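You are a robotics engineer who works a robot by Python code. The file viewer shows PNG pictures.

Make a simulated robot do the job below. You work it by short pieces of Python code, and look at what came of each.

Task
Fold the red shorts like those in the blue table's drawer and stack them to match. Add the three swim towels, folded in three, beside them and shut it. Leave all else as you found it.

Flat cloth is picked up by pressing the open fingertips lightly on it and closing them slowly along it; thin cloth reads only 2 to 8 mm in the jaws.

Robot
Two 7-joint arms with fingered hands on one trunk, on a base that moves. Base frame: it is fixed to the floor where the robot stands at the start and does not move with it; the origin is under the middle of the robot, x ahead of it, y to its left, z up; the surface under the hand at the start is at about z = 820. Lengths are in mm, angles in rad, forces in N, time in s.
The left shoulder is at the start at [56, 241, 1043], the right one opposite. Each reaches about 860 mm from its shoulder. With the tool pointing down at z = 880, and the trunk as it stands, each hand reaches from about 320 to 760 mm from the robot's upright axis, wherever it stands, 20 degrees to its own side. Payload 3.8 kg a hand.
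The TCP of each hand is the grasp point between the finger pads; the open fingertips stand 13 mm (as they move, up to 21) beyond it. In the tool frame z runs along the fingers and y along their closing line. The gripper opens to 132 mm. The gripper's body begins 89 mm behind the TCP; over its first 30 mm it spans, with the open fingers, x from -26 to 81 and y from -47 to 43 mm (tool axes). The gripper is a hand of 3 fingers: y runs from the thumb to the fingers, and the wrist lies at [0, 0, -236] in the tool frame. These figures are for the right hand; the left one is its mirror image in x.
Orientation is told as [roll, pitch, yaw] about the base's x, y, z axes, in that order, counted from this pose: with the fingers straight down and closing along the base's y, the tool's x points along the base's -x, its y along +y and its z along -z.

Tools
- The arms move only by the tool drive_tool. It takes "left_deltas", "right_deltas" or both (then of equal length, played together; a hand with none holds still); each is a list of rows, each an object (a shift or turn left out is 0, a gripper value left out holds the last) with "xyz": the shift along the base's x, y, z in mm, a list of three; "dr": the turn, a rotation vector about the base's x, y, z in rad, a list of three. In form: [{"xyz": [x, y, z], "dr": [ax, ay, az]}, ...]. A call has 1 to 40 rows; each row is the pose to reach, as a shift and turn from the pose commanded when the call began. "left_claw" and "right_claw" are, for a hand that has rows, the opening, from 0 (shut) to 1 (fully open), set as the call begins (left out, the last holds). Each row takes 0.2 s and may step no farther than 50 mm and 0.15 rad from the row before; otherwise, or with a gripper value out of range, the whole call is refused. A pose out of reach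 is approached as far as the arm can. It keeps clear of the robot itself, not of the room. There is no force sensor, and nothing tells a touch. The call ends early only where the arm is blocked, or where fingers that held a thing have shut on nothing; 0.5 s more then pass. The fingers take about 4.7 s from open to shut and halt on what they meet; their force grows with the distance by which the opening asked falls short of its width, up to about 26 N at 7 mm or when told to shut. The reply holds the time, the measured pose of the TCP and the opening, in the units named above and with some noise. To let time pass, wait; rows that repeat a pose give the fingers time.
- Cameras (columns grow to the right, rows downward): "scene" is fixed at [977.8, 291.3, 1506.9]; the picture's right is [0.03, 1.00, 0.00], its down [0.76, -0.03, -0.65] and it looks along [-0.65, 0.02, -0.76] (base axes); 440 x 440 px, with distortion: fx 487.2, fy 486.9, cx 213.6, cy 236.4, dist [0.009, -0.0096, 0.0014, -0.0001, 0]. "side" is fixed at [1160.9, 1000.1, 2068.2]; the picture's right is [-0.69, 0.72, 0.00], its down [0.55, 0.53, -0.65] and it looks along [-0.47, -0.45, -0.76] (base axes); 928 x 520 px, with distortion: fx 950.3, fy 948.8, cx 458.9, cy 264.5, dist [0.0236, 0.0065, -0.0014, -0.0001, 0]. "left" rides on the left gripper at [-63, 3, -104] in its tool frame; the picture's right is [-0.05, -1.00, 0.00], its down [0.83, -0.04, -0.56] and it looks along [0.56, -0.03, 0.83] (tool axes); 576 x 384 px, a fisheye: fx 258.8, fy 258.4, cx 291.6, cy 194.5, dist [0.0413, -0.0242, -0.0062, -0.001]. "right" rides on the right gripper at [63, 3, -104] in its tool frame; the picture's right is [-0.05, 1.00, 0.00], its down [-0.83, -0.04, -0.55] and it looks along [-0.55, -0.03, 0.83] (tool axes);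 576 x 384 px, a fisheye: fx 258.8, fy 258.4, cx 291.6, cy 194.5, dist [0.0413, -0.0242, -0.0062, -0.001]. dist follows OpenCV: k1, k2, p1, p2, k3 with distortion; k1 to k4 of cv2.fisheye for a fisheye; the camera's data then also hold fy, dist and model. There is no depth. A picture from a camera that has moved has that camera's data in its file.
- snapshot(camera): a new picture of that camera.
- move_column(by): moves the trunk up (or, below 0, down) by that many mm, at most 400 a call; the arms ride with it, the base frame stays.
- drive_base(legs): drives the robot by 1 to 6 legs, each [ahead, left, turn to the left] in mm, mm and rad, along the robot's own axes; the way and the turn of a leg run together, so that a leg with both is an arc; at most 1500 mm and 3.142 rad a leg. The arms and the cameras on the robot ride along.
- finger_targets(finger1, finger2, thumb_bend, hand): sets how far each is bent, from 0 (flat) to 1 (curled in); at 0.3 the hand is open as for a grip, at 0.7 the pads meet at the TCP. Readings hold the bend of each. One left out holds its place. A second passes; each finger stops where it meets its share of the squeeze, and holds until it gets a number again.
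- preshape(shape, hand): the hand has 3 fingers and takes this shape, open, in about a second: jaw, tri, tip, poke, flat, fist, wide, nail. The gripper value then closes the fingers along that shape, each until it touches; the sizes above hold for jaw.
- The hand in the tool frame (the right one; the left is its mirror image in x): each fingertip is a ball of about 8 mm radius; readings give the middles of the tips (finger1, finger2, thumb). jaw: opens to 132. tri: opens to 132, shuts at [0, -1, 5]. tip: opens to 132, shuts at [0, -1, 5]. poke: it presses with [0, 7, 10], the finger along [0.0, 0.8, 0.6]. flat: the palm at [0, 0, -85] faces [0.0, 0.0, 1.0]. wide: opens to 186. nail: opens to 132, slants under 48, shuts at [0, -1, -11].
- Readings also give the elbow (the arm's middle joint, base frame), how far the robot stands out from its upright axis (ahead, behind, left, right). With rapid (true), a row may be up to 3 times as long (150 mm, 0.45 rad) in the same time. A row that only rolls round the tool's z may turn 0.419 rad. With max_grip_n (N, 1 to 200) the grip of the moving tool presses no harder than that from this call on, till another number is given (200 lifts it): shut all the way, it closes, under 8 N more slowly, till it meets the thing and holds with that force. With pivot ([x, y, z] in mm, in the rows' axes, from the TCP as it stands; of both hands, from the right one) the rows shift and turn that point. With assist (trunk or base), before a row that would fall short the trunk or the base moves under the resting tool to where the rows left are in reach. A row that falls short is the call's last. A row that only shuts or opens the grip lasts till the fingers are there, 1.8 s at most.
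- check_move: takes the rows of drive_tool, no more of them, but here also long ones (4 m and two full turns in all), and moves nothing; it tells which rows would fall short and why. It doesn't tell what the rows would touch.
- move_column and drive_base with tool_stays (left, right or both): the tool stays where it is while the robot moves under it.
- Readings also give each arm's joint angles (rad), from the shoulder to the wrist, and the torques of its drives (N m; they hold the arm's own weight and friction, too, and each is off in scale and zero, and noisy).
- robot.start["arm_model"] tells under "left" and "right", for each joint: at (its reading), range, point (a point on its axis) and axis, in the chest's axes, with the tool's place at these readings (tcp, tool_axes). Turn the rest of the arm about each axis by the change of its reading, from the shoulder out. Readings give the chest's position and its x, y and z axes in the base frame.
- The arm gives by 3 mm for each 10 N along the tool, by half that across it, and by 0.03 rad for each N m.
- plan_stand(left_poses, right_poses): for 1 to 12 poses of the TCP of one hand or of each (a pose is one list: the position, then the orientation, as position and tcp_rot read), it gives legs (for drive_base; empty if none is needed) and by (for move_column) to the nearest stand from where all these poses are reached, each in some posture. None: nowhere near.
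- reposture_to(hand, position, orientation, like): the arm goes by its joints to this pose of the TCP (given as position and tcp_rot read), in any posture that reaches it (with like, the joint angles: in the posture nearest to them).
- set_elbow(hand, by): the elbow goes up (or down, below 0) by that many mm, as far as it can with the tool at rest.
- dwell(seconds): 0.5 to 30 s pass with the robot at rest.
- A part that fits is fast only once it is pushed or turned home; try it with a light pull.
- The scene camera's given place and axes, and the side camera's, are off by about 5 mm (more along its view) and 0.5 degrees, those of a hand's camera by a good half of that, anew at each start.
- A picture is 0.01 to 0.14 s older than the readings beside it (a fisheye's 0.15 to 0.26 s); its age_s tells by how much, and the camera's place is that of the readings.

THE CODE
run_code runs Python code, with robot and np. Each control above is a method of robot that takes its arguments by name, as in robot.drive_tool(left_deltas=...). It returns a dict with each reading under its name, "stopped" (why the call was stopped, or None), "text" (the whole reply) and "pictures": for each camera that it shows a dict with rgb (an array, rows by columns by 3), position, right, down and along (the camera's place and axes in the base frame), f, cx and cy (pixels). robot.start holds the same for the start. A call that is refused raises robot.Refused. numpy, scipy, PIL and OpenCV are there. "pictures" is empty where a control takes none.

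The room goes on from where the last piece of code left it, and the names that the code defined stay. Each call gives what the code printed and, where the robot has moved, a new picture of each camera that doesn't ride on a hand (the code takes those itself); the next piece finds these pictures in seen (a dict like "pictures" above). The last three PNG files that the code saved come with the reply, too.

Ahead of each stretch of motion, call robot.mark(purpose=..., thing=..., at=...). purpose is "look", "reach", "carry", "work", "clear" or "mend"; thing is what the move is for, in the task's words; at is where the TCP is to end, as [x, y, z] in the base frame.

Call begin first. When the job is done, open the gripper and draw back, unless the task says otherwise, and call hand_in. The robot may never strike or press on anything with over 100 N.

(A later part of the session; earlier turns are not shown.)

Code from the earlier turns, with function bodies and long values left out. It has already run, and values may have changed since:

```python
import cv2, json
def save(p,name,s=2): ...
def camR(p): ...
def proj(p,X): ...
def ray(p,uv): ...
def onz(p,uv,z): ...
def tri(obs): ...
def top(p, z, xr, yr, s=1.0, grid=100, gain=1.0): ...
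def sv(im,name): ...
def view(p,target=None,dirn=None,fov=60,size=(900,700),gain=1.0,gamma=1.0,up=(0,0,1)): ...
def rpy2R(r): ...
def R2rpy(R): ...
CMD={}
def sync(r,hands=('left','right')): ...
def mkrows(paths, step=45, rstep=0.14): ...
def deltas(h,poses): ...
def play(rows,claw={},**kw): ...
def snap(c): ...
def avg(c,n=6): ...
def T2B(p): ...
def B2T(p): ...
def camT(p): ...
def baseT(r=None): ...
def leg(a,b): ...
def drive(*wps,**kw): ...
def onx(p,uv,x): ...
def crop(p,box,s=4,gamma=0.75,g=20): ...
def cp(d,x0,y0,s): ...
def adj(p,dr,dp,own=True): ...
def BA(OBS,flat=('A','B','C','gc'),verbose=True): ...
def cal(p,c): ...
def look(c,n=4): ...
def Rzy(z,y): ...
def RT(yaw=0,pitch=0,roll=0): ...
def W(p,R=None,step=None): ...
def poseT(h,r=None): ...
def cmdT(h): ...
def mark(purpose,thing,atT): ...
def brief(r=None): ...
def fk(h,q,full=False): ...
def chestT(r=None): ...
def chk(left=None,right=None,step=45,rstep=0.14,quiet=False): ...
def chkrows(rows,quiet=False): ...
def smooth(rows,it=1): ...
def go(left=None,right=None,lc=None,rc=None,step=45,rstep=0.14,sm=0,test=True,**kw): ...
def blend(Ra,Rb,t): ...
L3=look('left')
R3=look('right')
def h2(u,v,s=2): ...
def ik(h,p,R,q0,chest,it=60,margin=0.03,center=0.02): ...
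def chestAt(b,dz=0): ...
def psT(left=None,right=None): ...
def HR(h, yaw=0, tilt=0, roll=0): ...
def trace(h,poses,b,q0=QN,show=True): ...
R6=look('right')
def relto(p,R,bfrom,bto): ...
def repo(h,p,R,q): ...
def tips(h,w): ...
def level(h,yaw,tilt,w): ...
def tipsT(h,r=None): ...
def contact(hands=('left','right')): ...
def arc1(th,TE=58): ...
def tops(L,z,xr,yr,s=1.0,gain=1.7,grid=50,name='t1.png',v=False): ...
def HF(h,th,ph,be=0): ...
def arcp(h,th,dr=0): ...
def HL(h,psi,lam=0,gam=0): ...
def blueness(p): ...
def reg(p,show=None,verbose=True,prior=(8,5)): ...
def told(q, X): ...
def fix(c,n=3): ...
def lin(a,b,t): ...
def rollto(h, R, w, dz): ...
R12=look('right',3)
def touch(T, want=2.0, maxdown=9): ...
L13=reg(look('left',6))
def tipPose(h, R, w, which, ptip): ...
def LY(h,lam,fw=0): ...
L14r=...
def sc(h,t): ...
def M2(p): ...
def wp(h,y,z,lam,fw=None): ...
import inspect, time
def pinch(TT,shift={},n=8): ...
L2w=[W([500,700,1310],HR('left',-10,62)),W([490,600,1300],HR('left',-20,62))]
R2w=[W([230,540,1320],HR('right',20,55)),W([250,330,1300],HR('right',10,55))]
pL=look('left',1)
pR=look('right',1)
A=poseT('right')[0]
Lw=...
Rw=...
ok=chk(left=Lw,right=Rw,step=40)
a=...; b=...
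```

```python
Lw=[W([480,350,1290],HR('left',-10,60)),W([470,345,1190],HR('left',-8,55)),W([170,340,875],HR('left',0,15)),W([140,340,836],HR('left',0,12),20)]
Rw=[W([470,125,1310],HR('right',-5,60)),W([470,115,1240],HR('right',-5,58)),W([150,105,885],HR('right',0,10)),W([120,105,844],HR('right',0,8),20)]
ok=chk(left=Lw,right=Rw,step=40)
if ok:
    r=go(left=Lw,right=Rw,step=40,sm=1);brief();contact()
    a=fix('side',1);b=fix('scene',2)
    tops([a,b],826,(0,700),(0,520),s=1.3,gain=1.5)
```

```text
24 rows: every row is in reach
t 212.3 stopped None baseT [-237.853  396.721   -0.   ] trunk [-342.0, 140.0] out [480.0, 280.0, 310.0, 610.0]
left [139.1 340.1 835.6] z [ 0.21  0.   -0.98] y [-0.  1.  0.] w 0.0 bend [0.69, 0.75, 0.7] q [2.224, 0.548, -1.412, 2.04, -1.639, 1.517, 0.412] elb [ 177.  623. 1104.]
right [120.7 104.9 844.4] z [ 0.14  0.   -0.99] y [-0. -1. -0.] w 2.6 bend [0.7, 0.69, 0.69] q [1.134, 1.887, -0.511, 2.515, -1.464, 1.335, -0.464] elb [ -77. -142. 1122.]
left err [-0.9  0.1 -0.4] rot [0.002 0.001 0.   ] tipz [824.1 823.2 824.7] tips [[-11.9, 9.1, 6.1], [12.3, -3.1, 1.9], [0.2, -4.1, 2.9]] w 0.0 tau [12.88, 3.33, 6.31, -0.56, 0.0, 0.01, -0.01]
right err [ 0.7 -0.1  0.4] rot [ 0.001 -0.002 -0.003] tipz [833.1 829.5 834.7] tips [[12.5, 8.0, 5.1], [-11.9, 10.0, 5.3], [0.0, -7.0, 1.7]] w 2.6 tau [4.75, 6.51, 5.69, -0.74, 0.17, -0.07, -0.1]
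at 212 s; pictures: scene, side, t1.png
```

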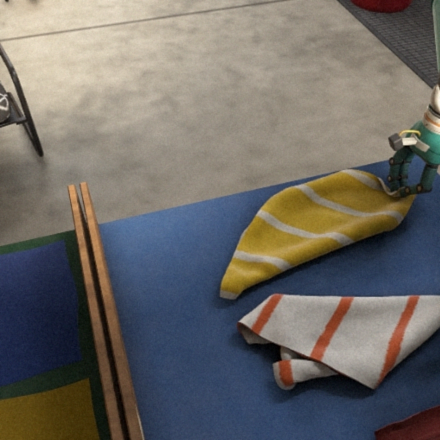

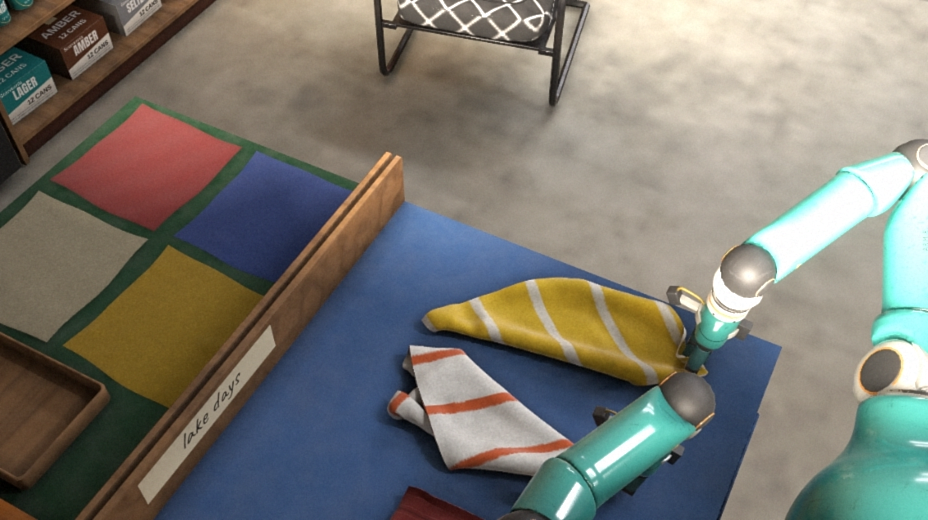

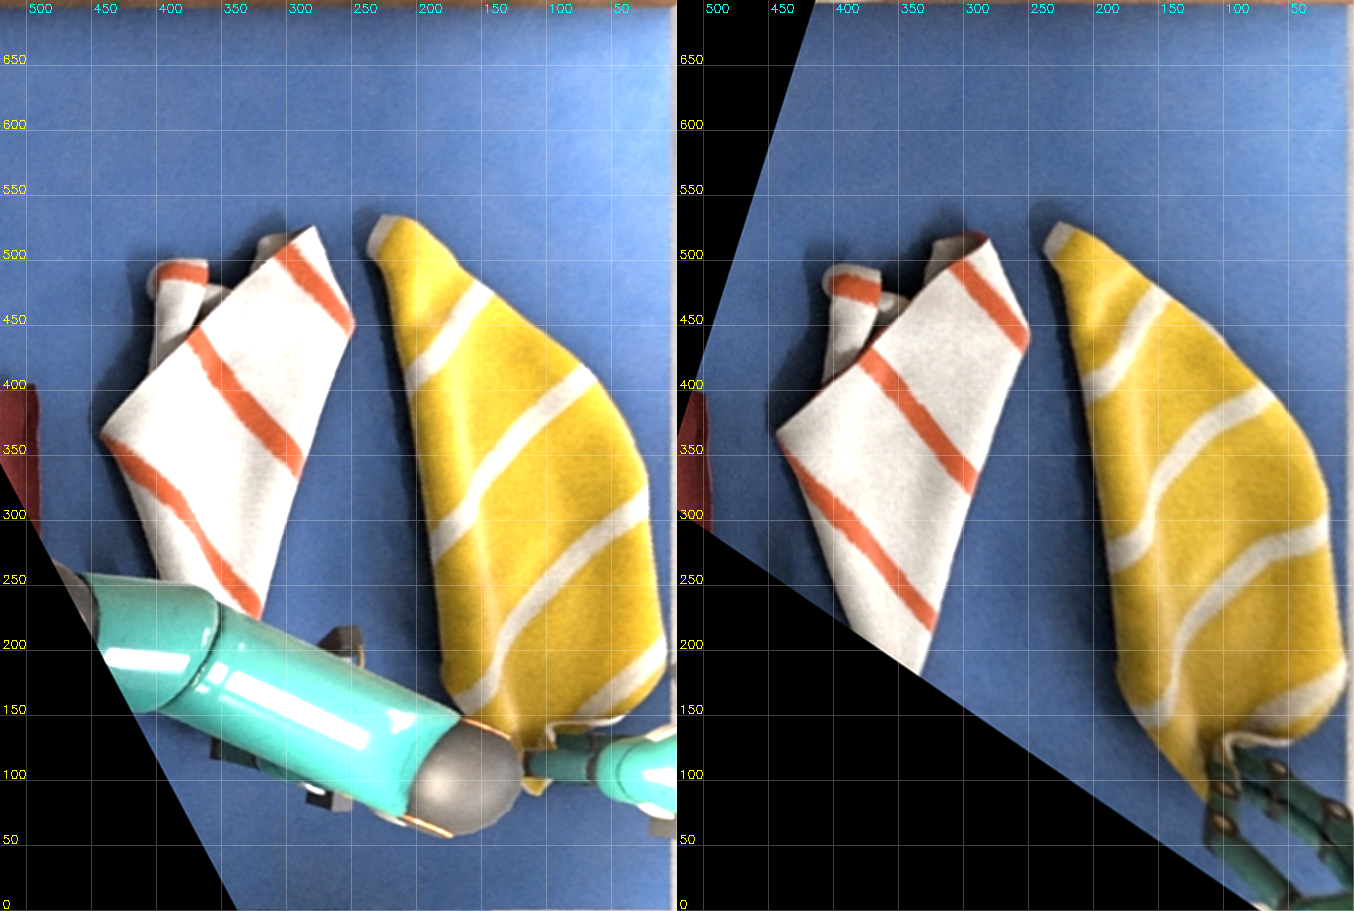

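```python
mark('carry','swim towels',[65,340,836])
drive((-310,400,0))
mark('clear','swim towels',[50,340,930])
play({h:[CMD[h]]*4 for h in ('left','right')},{'left':0.25,'right':0.25})
pl=cmdT('left')[0];pr=cmdT('right')[0]
r=go(left=[W(pl+[-5,0,35],None,18),W(pl+[0,40,110],HR('left',0,15))],right=[W(pr+[-5,0,35],None,18),W(pr+[10,10,110],HR('right',0,10))]);brief()
a=fix('side',1);b=fix('scene',2);pL=look('left');pR=look('right')
tops([a,b],826,(-50,600),(0,520),s=1.3,gain=1.5)
sv(np.hstack([crop(pL,(60,0,516,384),2,0.7,40),crop(pR,(60,0,516,384),2,0.7,40)]),'a.png')
```

```text
legs [[-72.1, 3.3, 0.0002]]
stopped None baseT [-3.10113e+02  4.04981e+02  4.00000e-03]
t 216.7 stopped None baseT [-3.10429e+02  4.04966e+02  4.00000e-03] trunk [-342.0, 139.0] out [470.0, 280.0, 340.0, 600.0]
left [ 67.4 384.  946.3] z [ 0.26 -0.   -0.97] y [ 0.  1. -0.] w 33.2 bend [0.6, 0.6, 0.6] q [2.372, 0.726, -1.229, 2.114, -1.421, 1.649, 0.351] elb [  85.  673. 1166.]
right [ 57.7 118.3 954.6] z [ 0.17 -0.   -0.98] y [-0. -1.  0.] w 35.0 bend [0.6, 0.6, 0.59] q [1.361, 1.77, -0.264, 2.384, -1.197, 1.712, -0.445] elb [-123. -134. 1110.]
at 217 s; pictures: scene, side, t1.png, a.png
```

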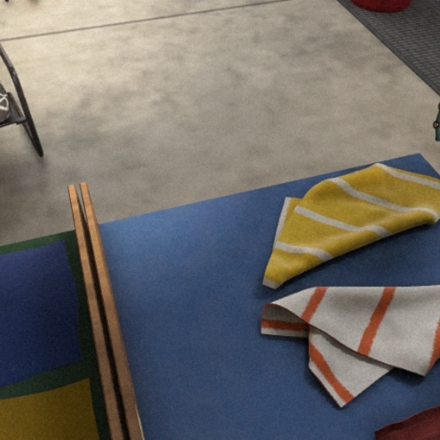

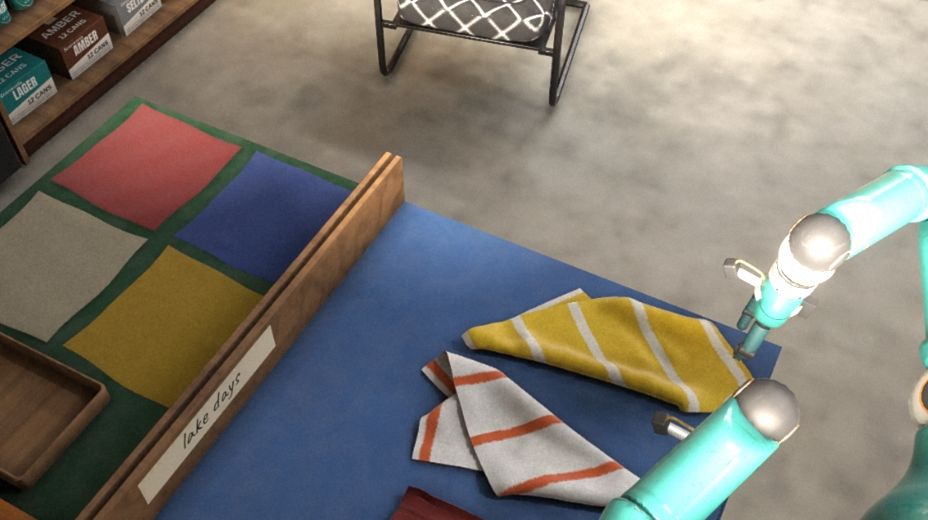

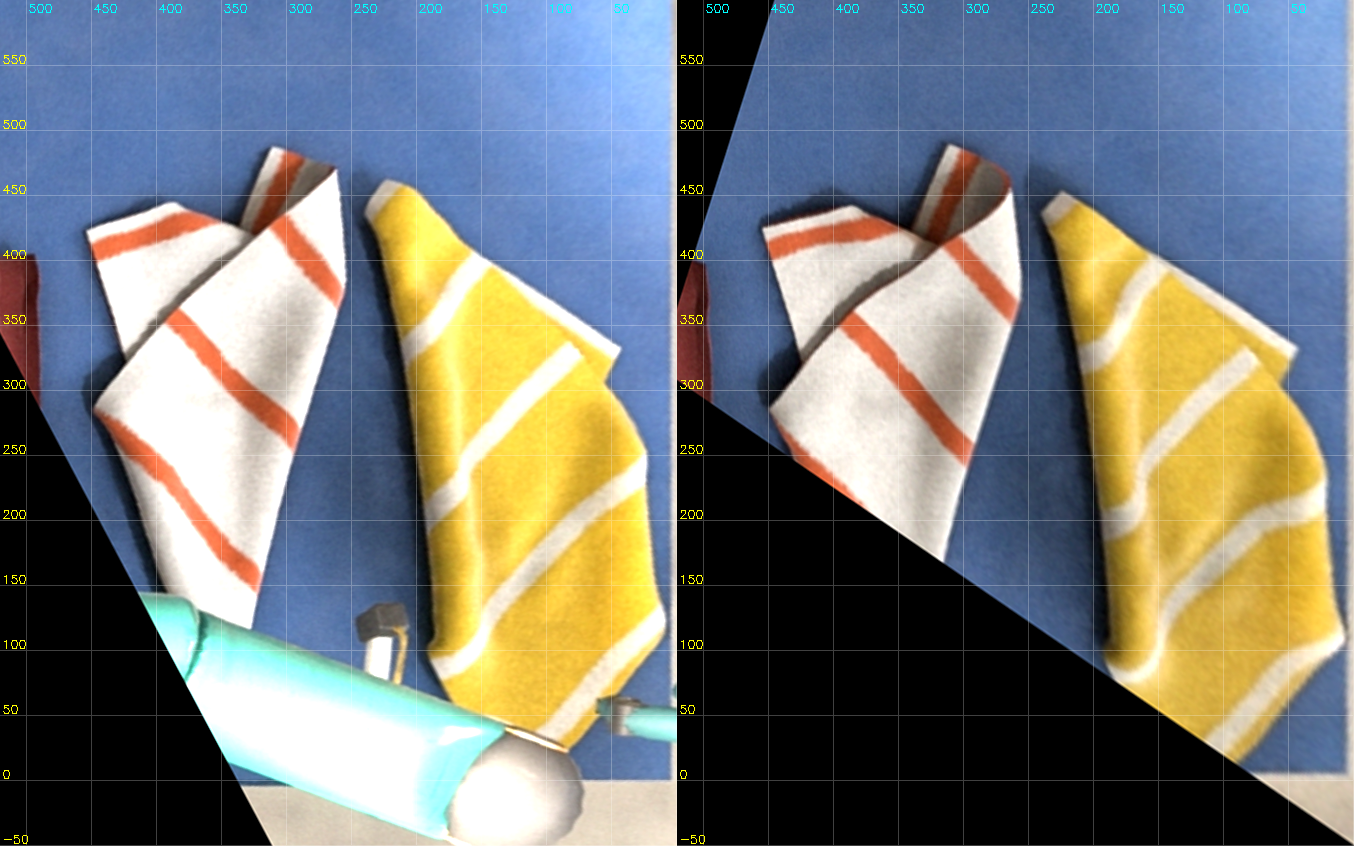

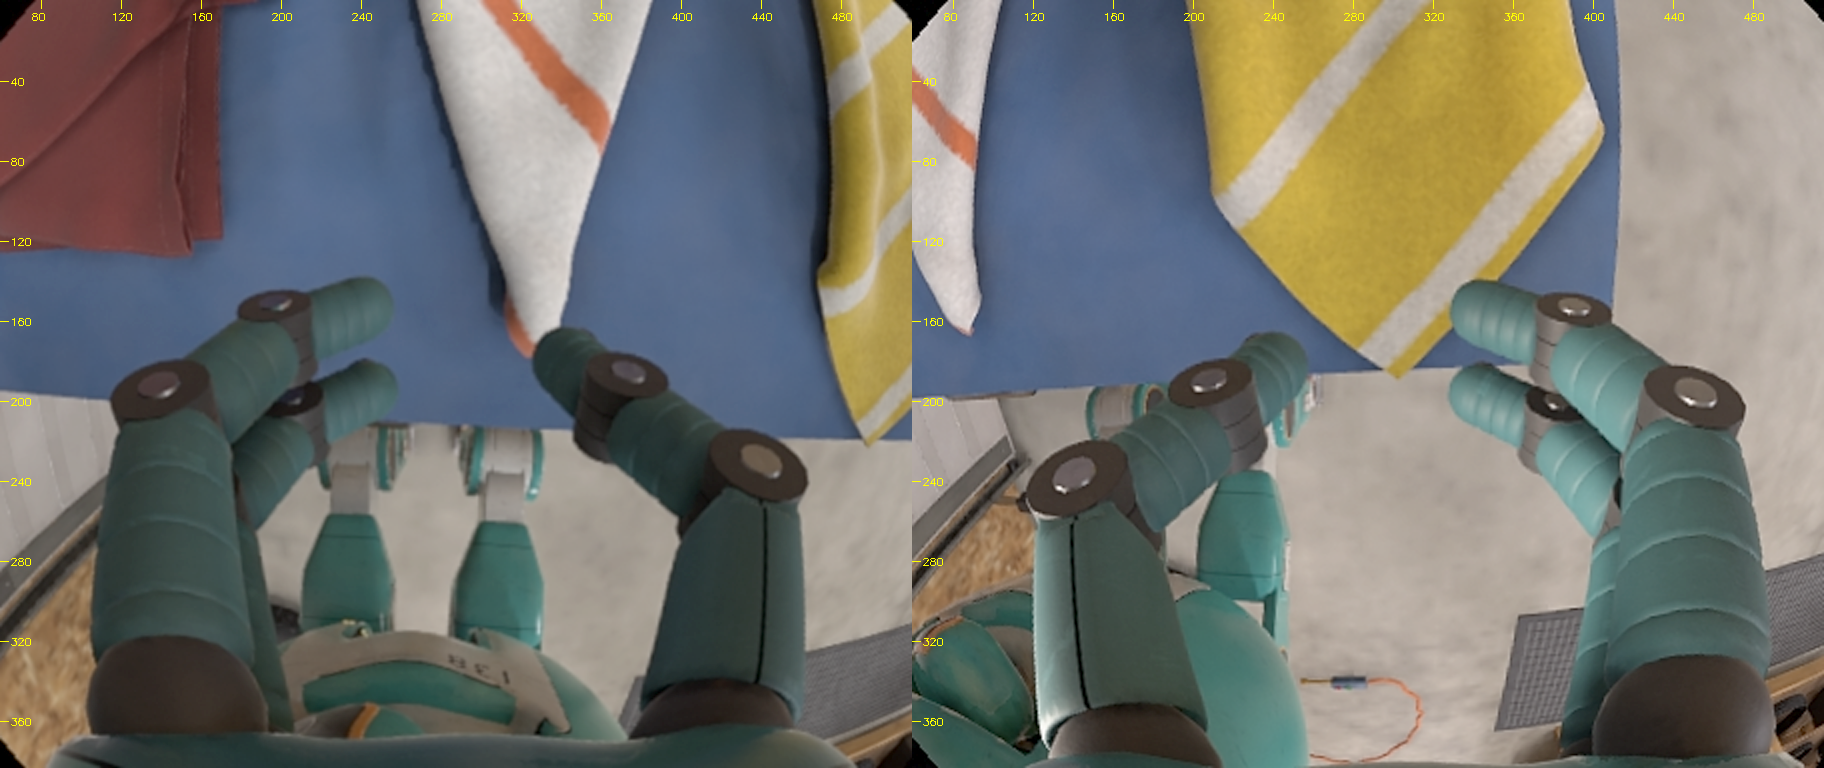

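```python
print('plug',onz(pR,((1350-912)/2+60,683/2),5).round(),'cord',onz(pR,((1420-912)/2+60,715/2),3).round(),'mat',onz(pR,((1520-912)/2+60,615/2),3).round(),onz(pR,((1497-912)/2+60,728/2),3).round())
sv(np.hstack([top(p,0,(-1500,200),(-600,1300),0.45,grid=200,gain=1.2) for p in (pL,pR)]),'t1.png')
sv(np.hstack([top(p,0,(-1500,200),(-600,1300),0.45,grid=200,gain=1.2) for p in (L13,L14r)]),'t2.png')
sv(np.hstack([top(p,0,(-1500,200),(-600,1300),0.45,grid=200,gain=1.2) for p in (L3,R12)]),'t3.png')
```

```text
plug [[-1452.   291.     5.]] cord [[-1690.    50.     3.]] mat [[-1135.  -255.     3.]] [[-1845.  -257.     3.]]
at 217 s; pictures: t1.png, t2.png, t3.png
```

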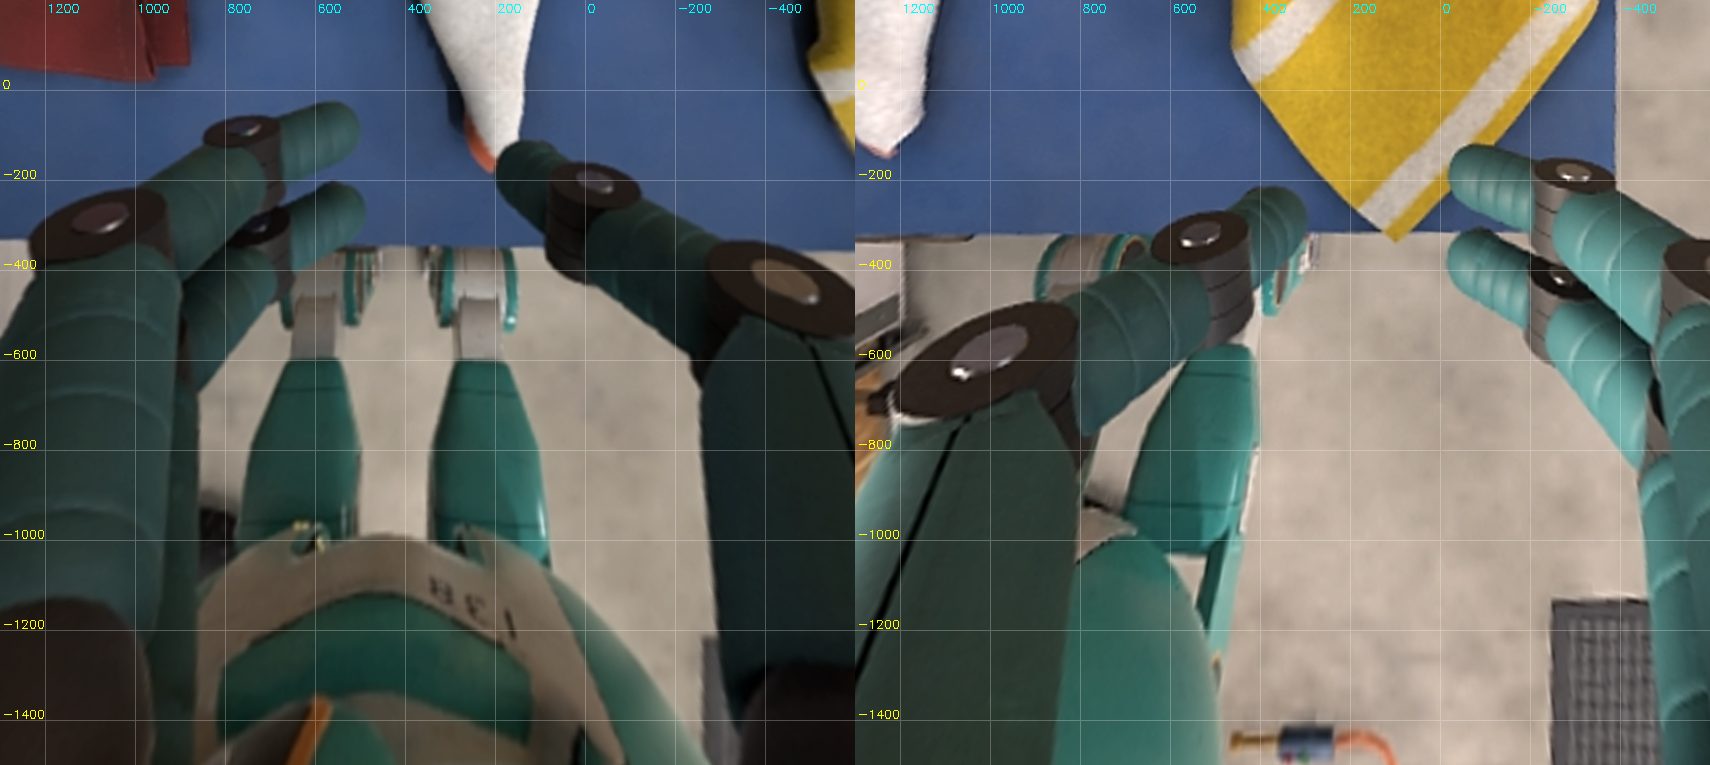

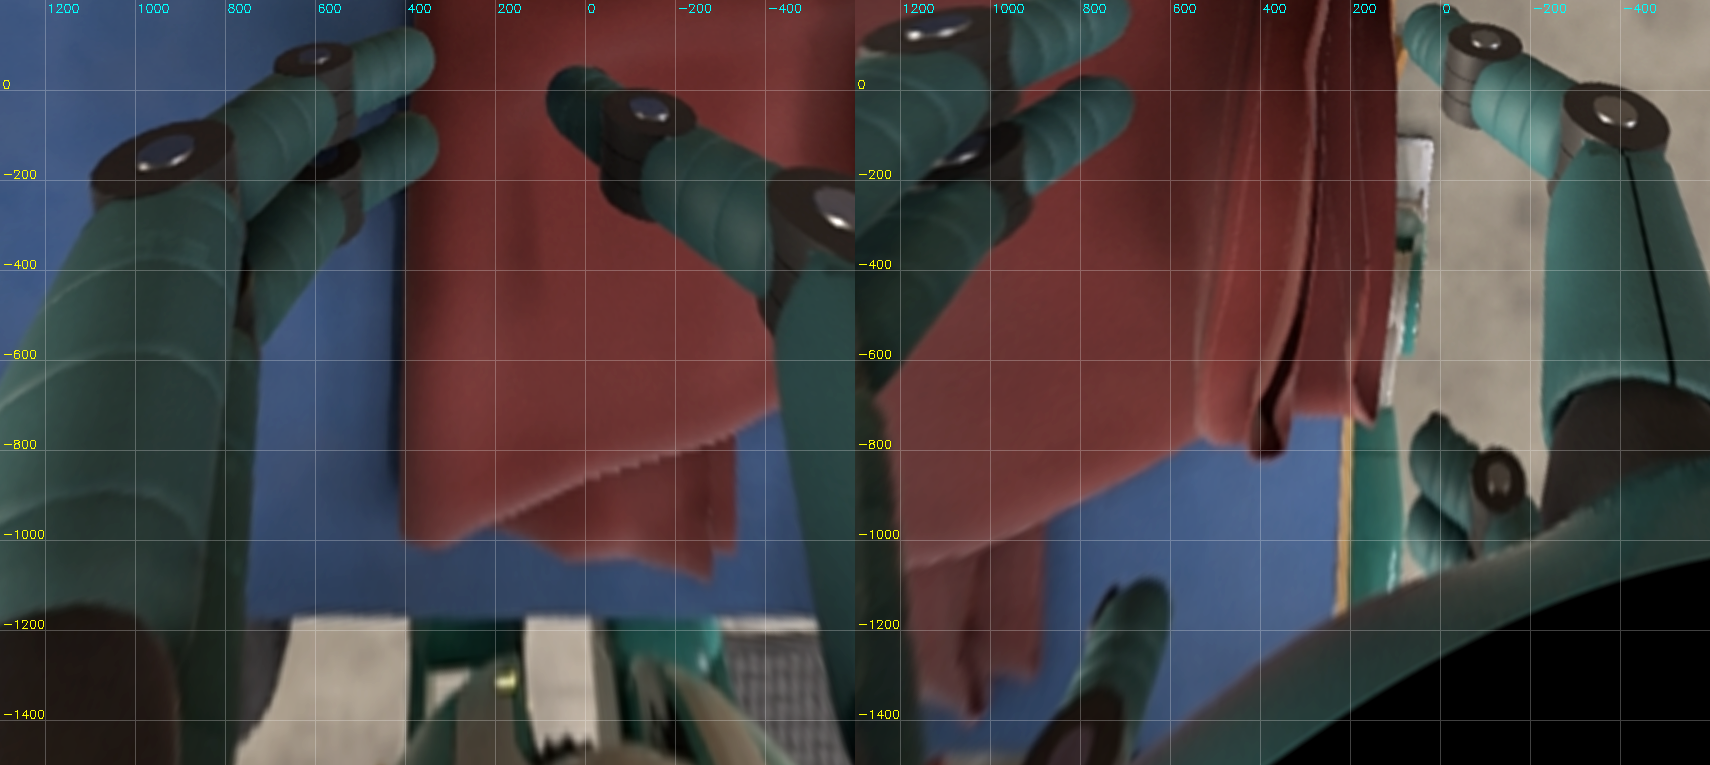

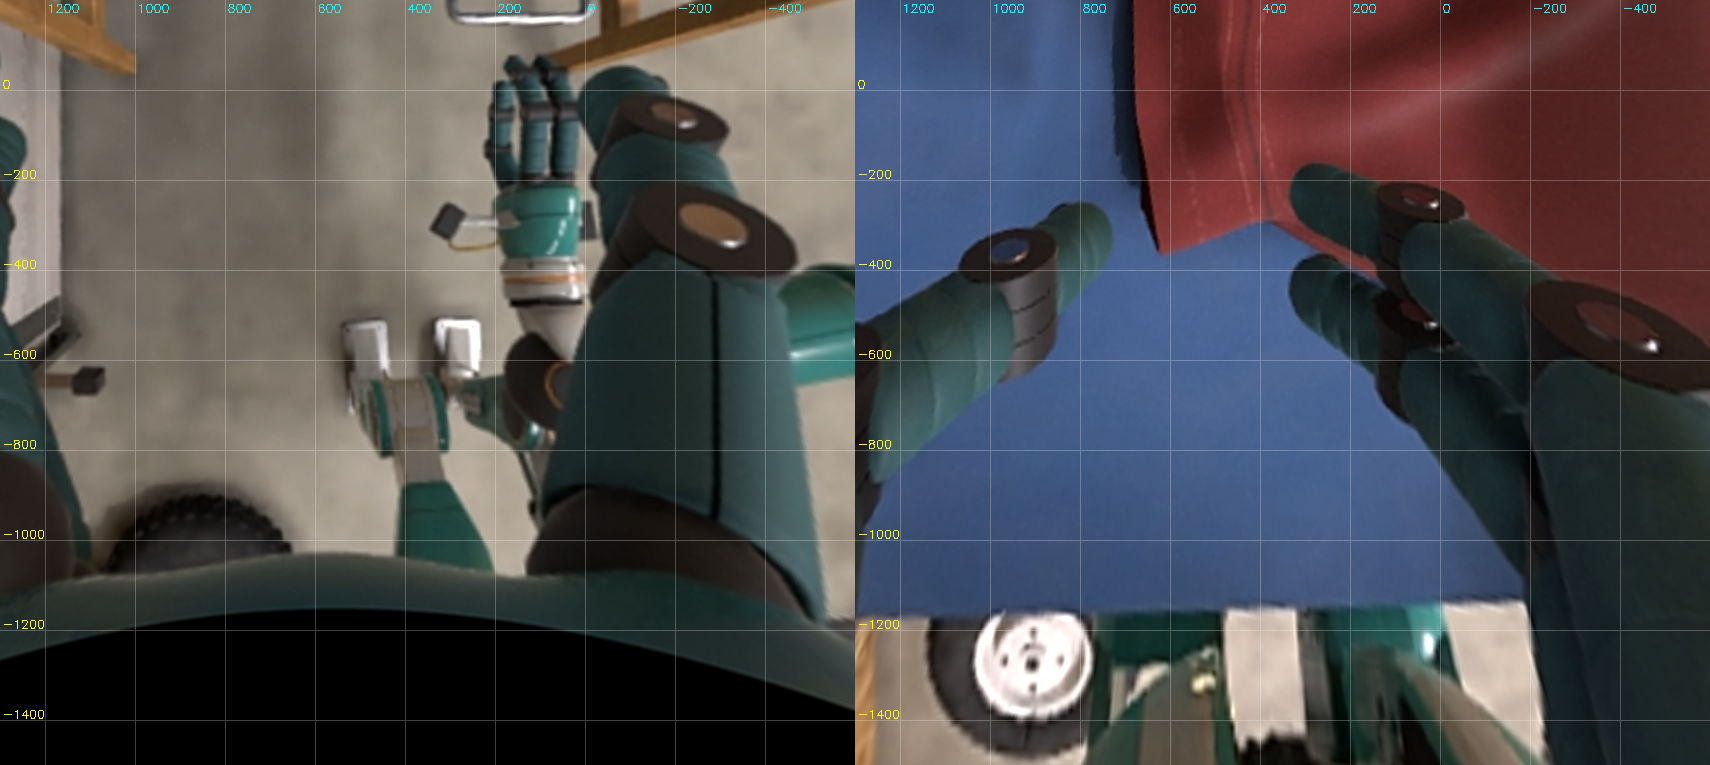

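```python
mark('reach','drawer',[-29,467,722])
drive((-810,330,0))
print(poseT('left')[0],poseT('right')[0])
def RH(h,dn):
    a=np.radians(dn);return Rzy([np.cos(a),0,-np.sin(a)],[np.sin(a),0,np.cos(a)])
for dn in (15,25,35,45):
    R=RH('left',dn);g=np.array([-24,467,722.])
    print(dn,end=' ');chk(left=[W([-250,440,860],blend(cmdT('left')[1],R,0.6)),W(g-R[:,2]*60,R),W(g,R),W(g-[400,0,0],R)])
```

```text
legs [[-499.7, -74.0, -0.0038]]
stopped None baseT [-8.13208e+02  3.26898e+02 -3.00000e-03]
[-436.99534436  309.44996261  946.2       ] [-446.00586232   44.19299179  954.9       ]
15 25 rows: left hand would fall short: row 14, 15, 16, 17, 18, 19, 20, 21, 22, 23, 24, 25 (row 14: joint 3, 5 at its end (1 is at the shoulder); short by 35.0 mm and 0.122 rad; another posture of the arm reaches the last pose)
25 25 rows: left hand would fall short: row 14, 15, 17, 18, 19, 20, 21, 22, 23, 25 (row 14: joint 3, 5 at its end (1 is at the shoulder); short by 9.0 mm and 0.035 rad; another posture of the arm reaches the last pose)
35 24 rows: left hand would fall short: row 24 (row 24: joint 3, 4 at its end (1 is at the shoulder); short by 22.0 mm and 0.0 rad; the last pose is in reach with the trunk moved by 50.0 mm)
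45 24 rows: left hand would fall short: row 24 (row 24: joint 4 at its end (1 is at the shoulder); short by 40.0 mm and 0.0 rad; the last pose is in reach with the trunk moved by 50.0 mm)
at 220 s; pictures: scene, side
```

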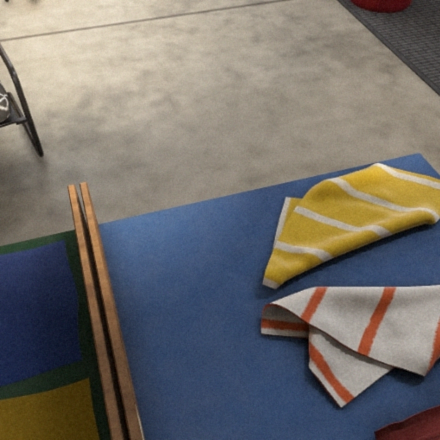

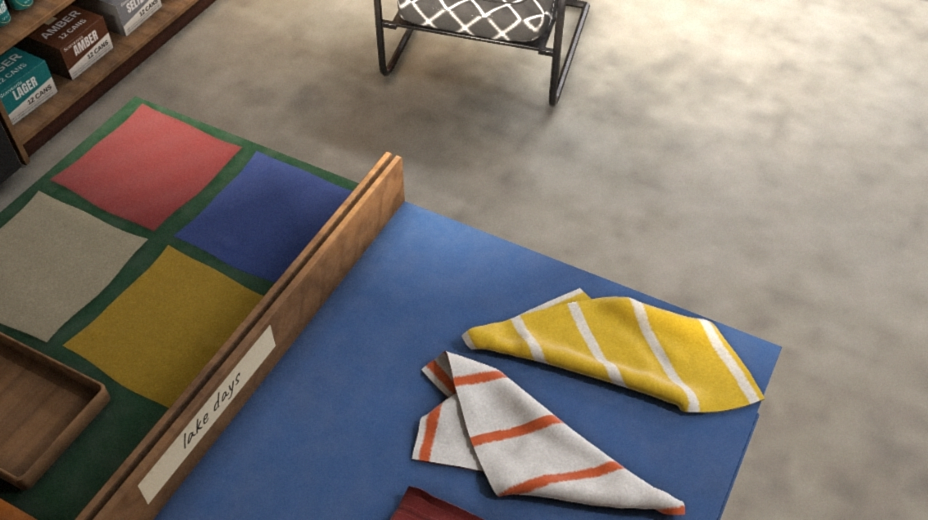

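```python
RD=RH('left',35);g=np.array([-24,467,722.])
mark('reach','drawer',g)
r=go(left=[W([-250,440,860],blend(cmdT('left')[1],RD,0.6)),W(g-RD[:,2]*60,RD)],right=[W([-380,170,1000],HR('right',10,25)),W([-300,290,1040],HR('right',20,38))],lc=0.3,sm=2)
brief()
pL=look('left');pR=look('right');qR=reg(pR)
sv(np.hstack([crop(pL,(60,0,516,384),2,0.6,40),crop(pR,(60,0,516,384),2,0.7,40)]),'a.png')
```

```text
t 223.1 stopped None baseT [-8.13428e+02  3.26856e+02 -3.00000e-03] trunk [-341.0, 140.0] out [780.0, 280.0, 420.0, 440.0]
left [-73.5 467.5 756.1] z [ 0.82  0.   -0.57] y [ 0.57 -0.01  0.82] w 39.3 bend [0.58, 0.58, 0.58] q [2.004, 0.873, -1.861, 1.536, -2.691, 0.876, -1.311] elb [-415.  675. 1048.]
right [-300.   289.8 1039.4] z [ 0.58  0.21 -0.79] y [ 0.34 -0.94  0.  ] w 35.0 bend [0.6, 0.6, 0.59] q [2.108, 0.983, -0.86, 2.089, -1.808, 1.705, -0.391] elb [-431.  -37. 1115.]
reg n 26 rms 0.06 rot [ 8.4 -4.8 -1. ] shift [-4.8 -3.4 -0.7]
at 223 s; pictures: scene, side, a.png
```

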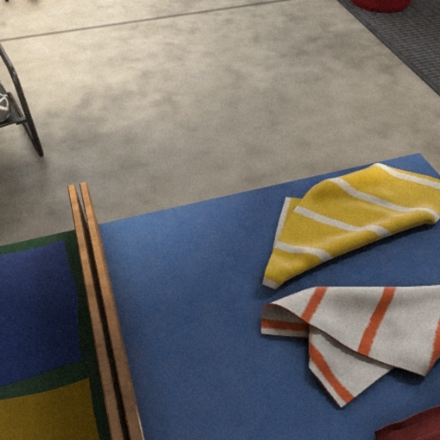

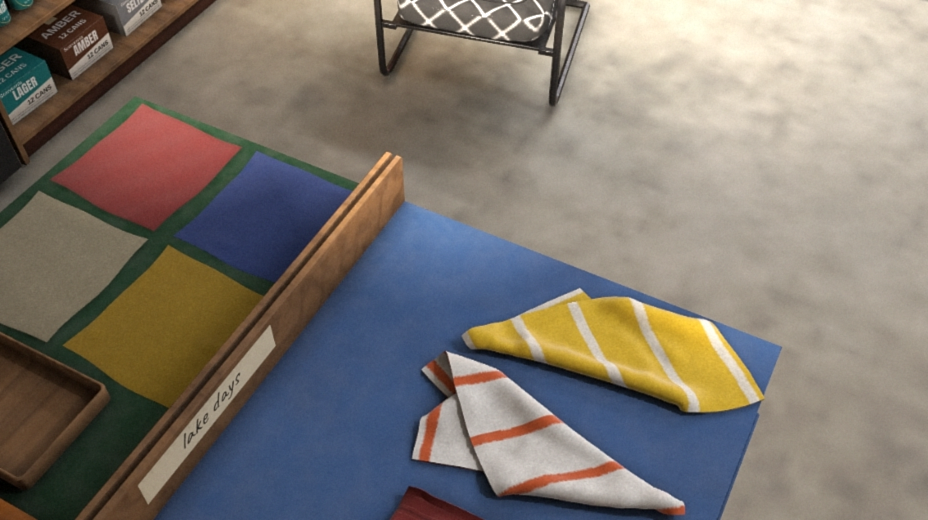

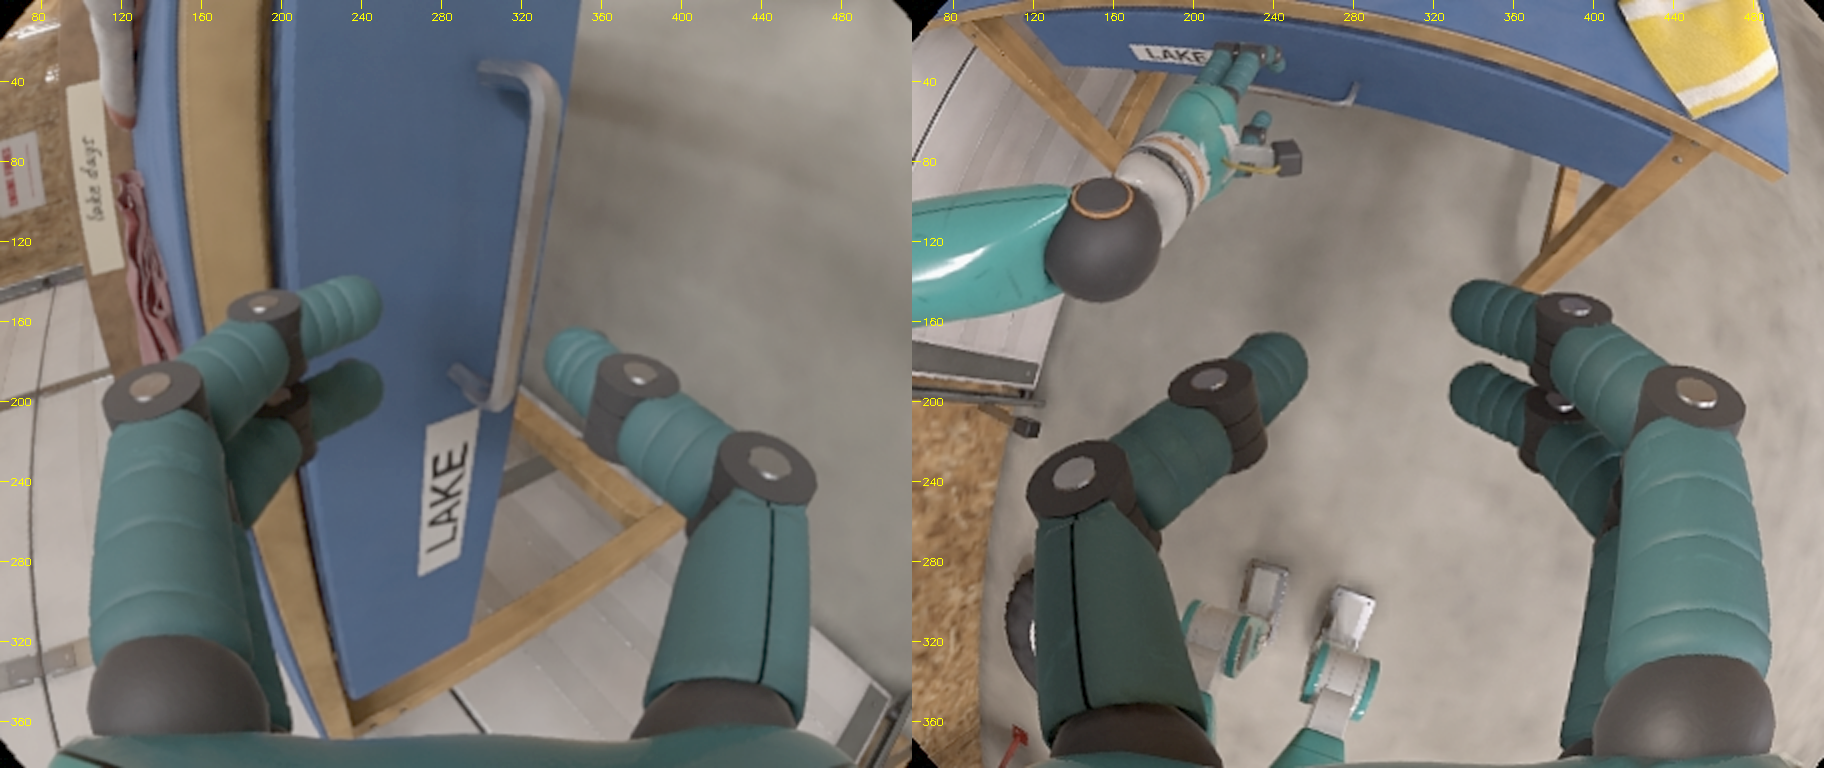

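```python
def ony(p,uv,y):
    d=np.array(ray(p,uv)).reshape(-1);o=p['position'];return o+d*(y-o[1])/d[1]
u1=(545/2+60,100/2);u2=(502/2+60,398/2)
print(ony(pL,u1,415).round(1),ony(pL,u2,519).round(1))
print(tri([(pL,(540/2+60,82/2)),(pR,((1350-912)/2+60,103/2))]))
print(tri([(pL,(480/2+60,72/2)),(pR,((1356-912)/2+60,84/2))]))
print(onx(pL,u1,-29),onx(pL,u2,-29))
```

```text
[166.9 415.  504.3] [-36.6 519.  705. ]
(array([-21.27343994, 410.6660106 , 700.61573154]), [12.880648804336591, 12.880648804336666])
(array([5.02110346e-01, 4.09651699e+02, 7.07883227e+02]), [12.899295060272195, 12.899295060272227])
[[-29.         408.13320159 691.68874422]] [[-29.         526.07065419 698.03018111]]
at 223 s; pictures: none, as the robot has not moved
```

```python
def ov(p,lines,box=(60,0,516,384),s=2,gamma=0.6):
    im=np.ascontiguousarray(crop(p,box,s,gamma,0))
    for a_,b_,c in lines:
        U=proj(p,np.linspace(a_,b_,40))
        for u in U:
            if np.all(np.isfinite(u)): cv2.circle(im,(int((u[0]-box[0]+.5)*s),int((u[1]-box[1]+.5)*s)),1,c,-1)
    return im
LN=[((0,0,821),(0,1098,821),(255,0,0)),((1,110,790),(1,825,790),(0,255,0)),((1,110,670),(1,825,670),(0,255,0)),((1,825,670),(1,825,790),(0,255,0)),((1,110,670),(1,110,790),(0,255,0)),((-29,408,722),(-29,525,722),(255,255,0))]
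sv(np.hstack([ov(pL,LN),ov(pR,LN)]),'a.png')
sv(np.hstack([ov(R3,[((a_[0]+9,)+a_[1:],(b_[0]+9,)+b_[1:],c) if i else (a_,b_,c) for i,(a_,b_,c) in enumerate(LN)]),ov(R6,LN)]),'v1.png')
```

```text
at 223 s; pictures: a.png, v1.png
```

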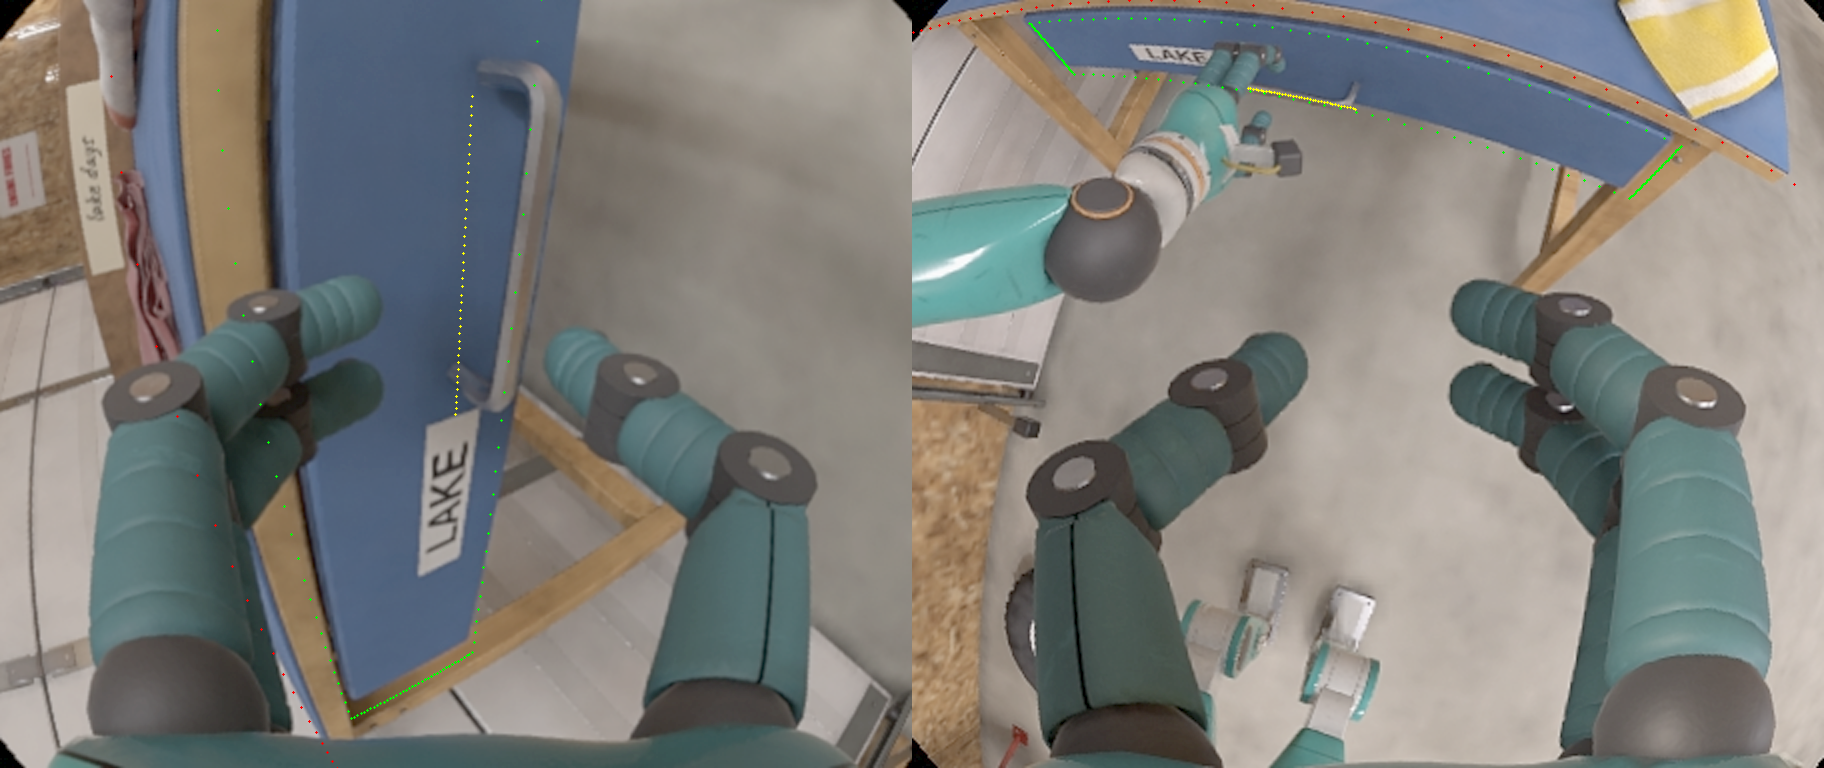

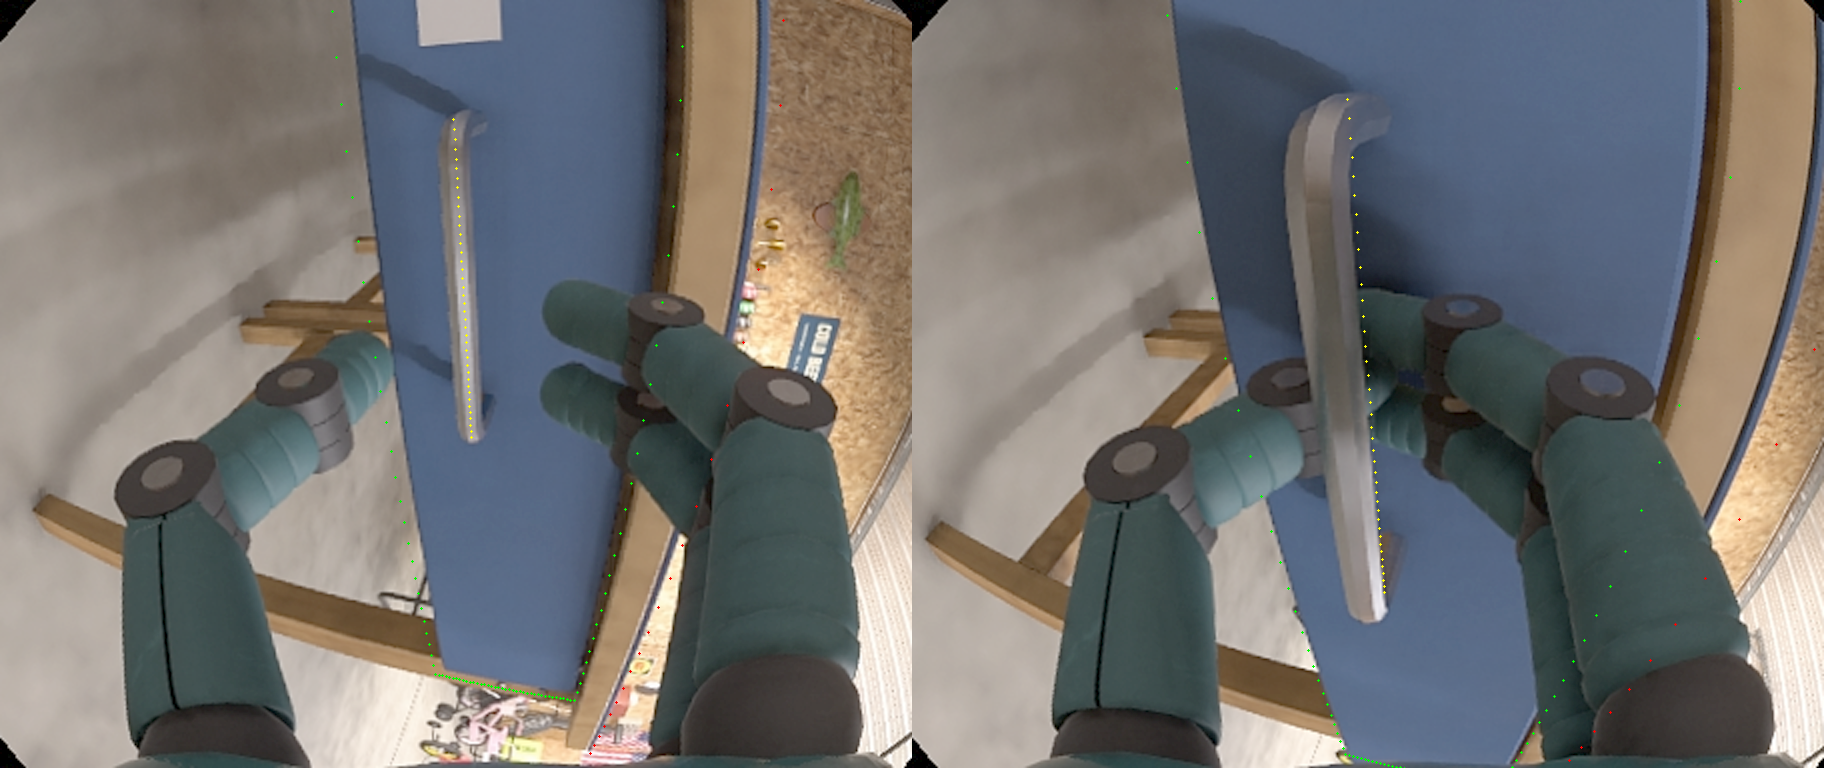

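```python
g=np.array([-31,467,699.])
mark('reach','drawer',g)
r=go(left=[W(g-RD[:,2]*35,RD,25),W(g,RD,18)],lc=0.24);contact(['left'])
pL2=look('left');pR=look('right')
sv(np.hstack([crop(pL2,(60,0,516,384),2,0.6,40),crop(pR,(160,0,350,160),4,0.7,40)[:768] if False else cv2.resize(crop(pR,(160,0,350,160),4,0.7,40),(912,768))]),'a.png')
```

```text
left err [-1.8 -0.8  0.2] rot [-0.002 -0.002 -0.003] tipz [705.9 706.7 668.2] tips [[-12.2, 20.6, 3.9], [11.8, 22.4, 4.9], [0.0, -24.9, 4.5]] w 31.4 tau [17.4, 6.08, 5.66, -2.4, -0.81, 0.39, 0.09]
at 224 s; pictures: scene, side, a.png
```

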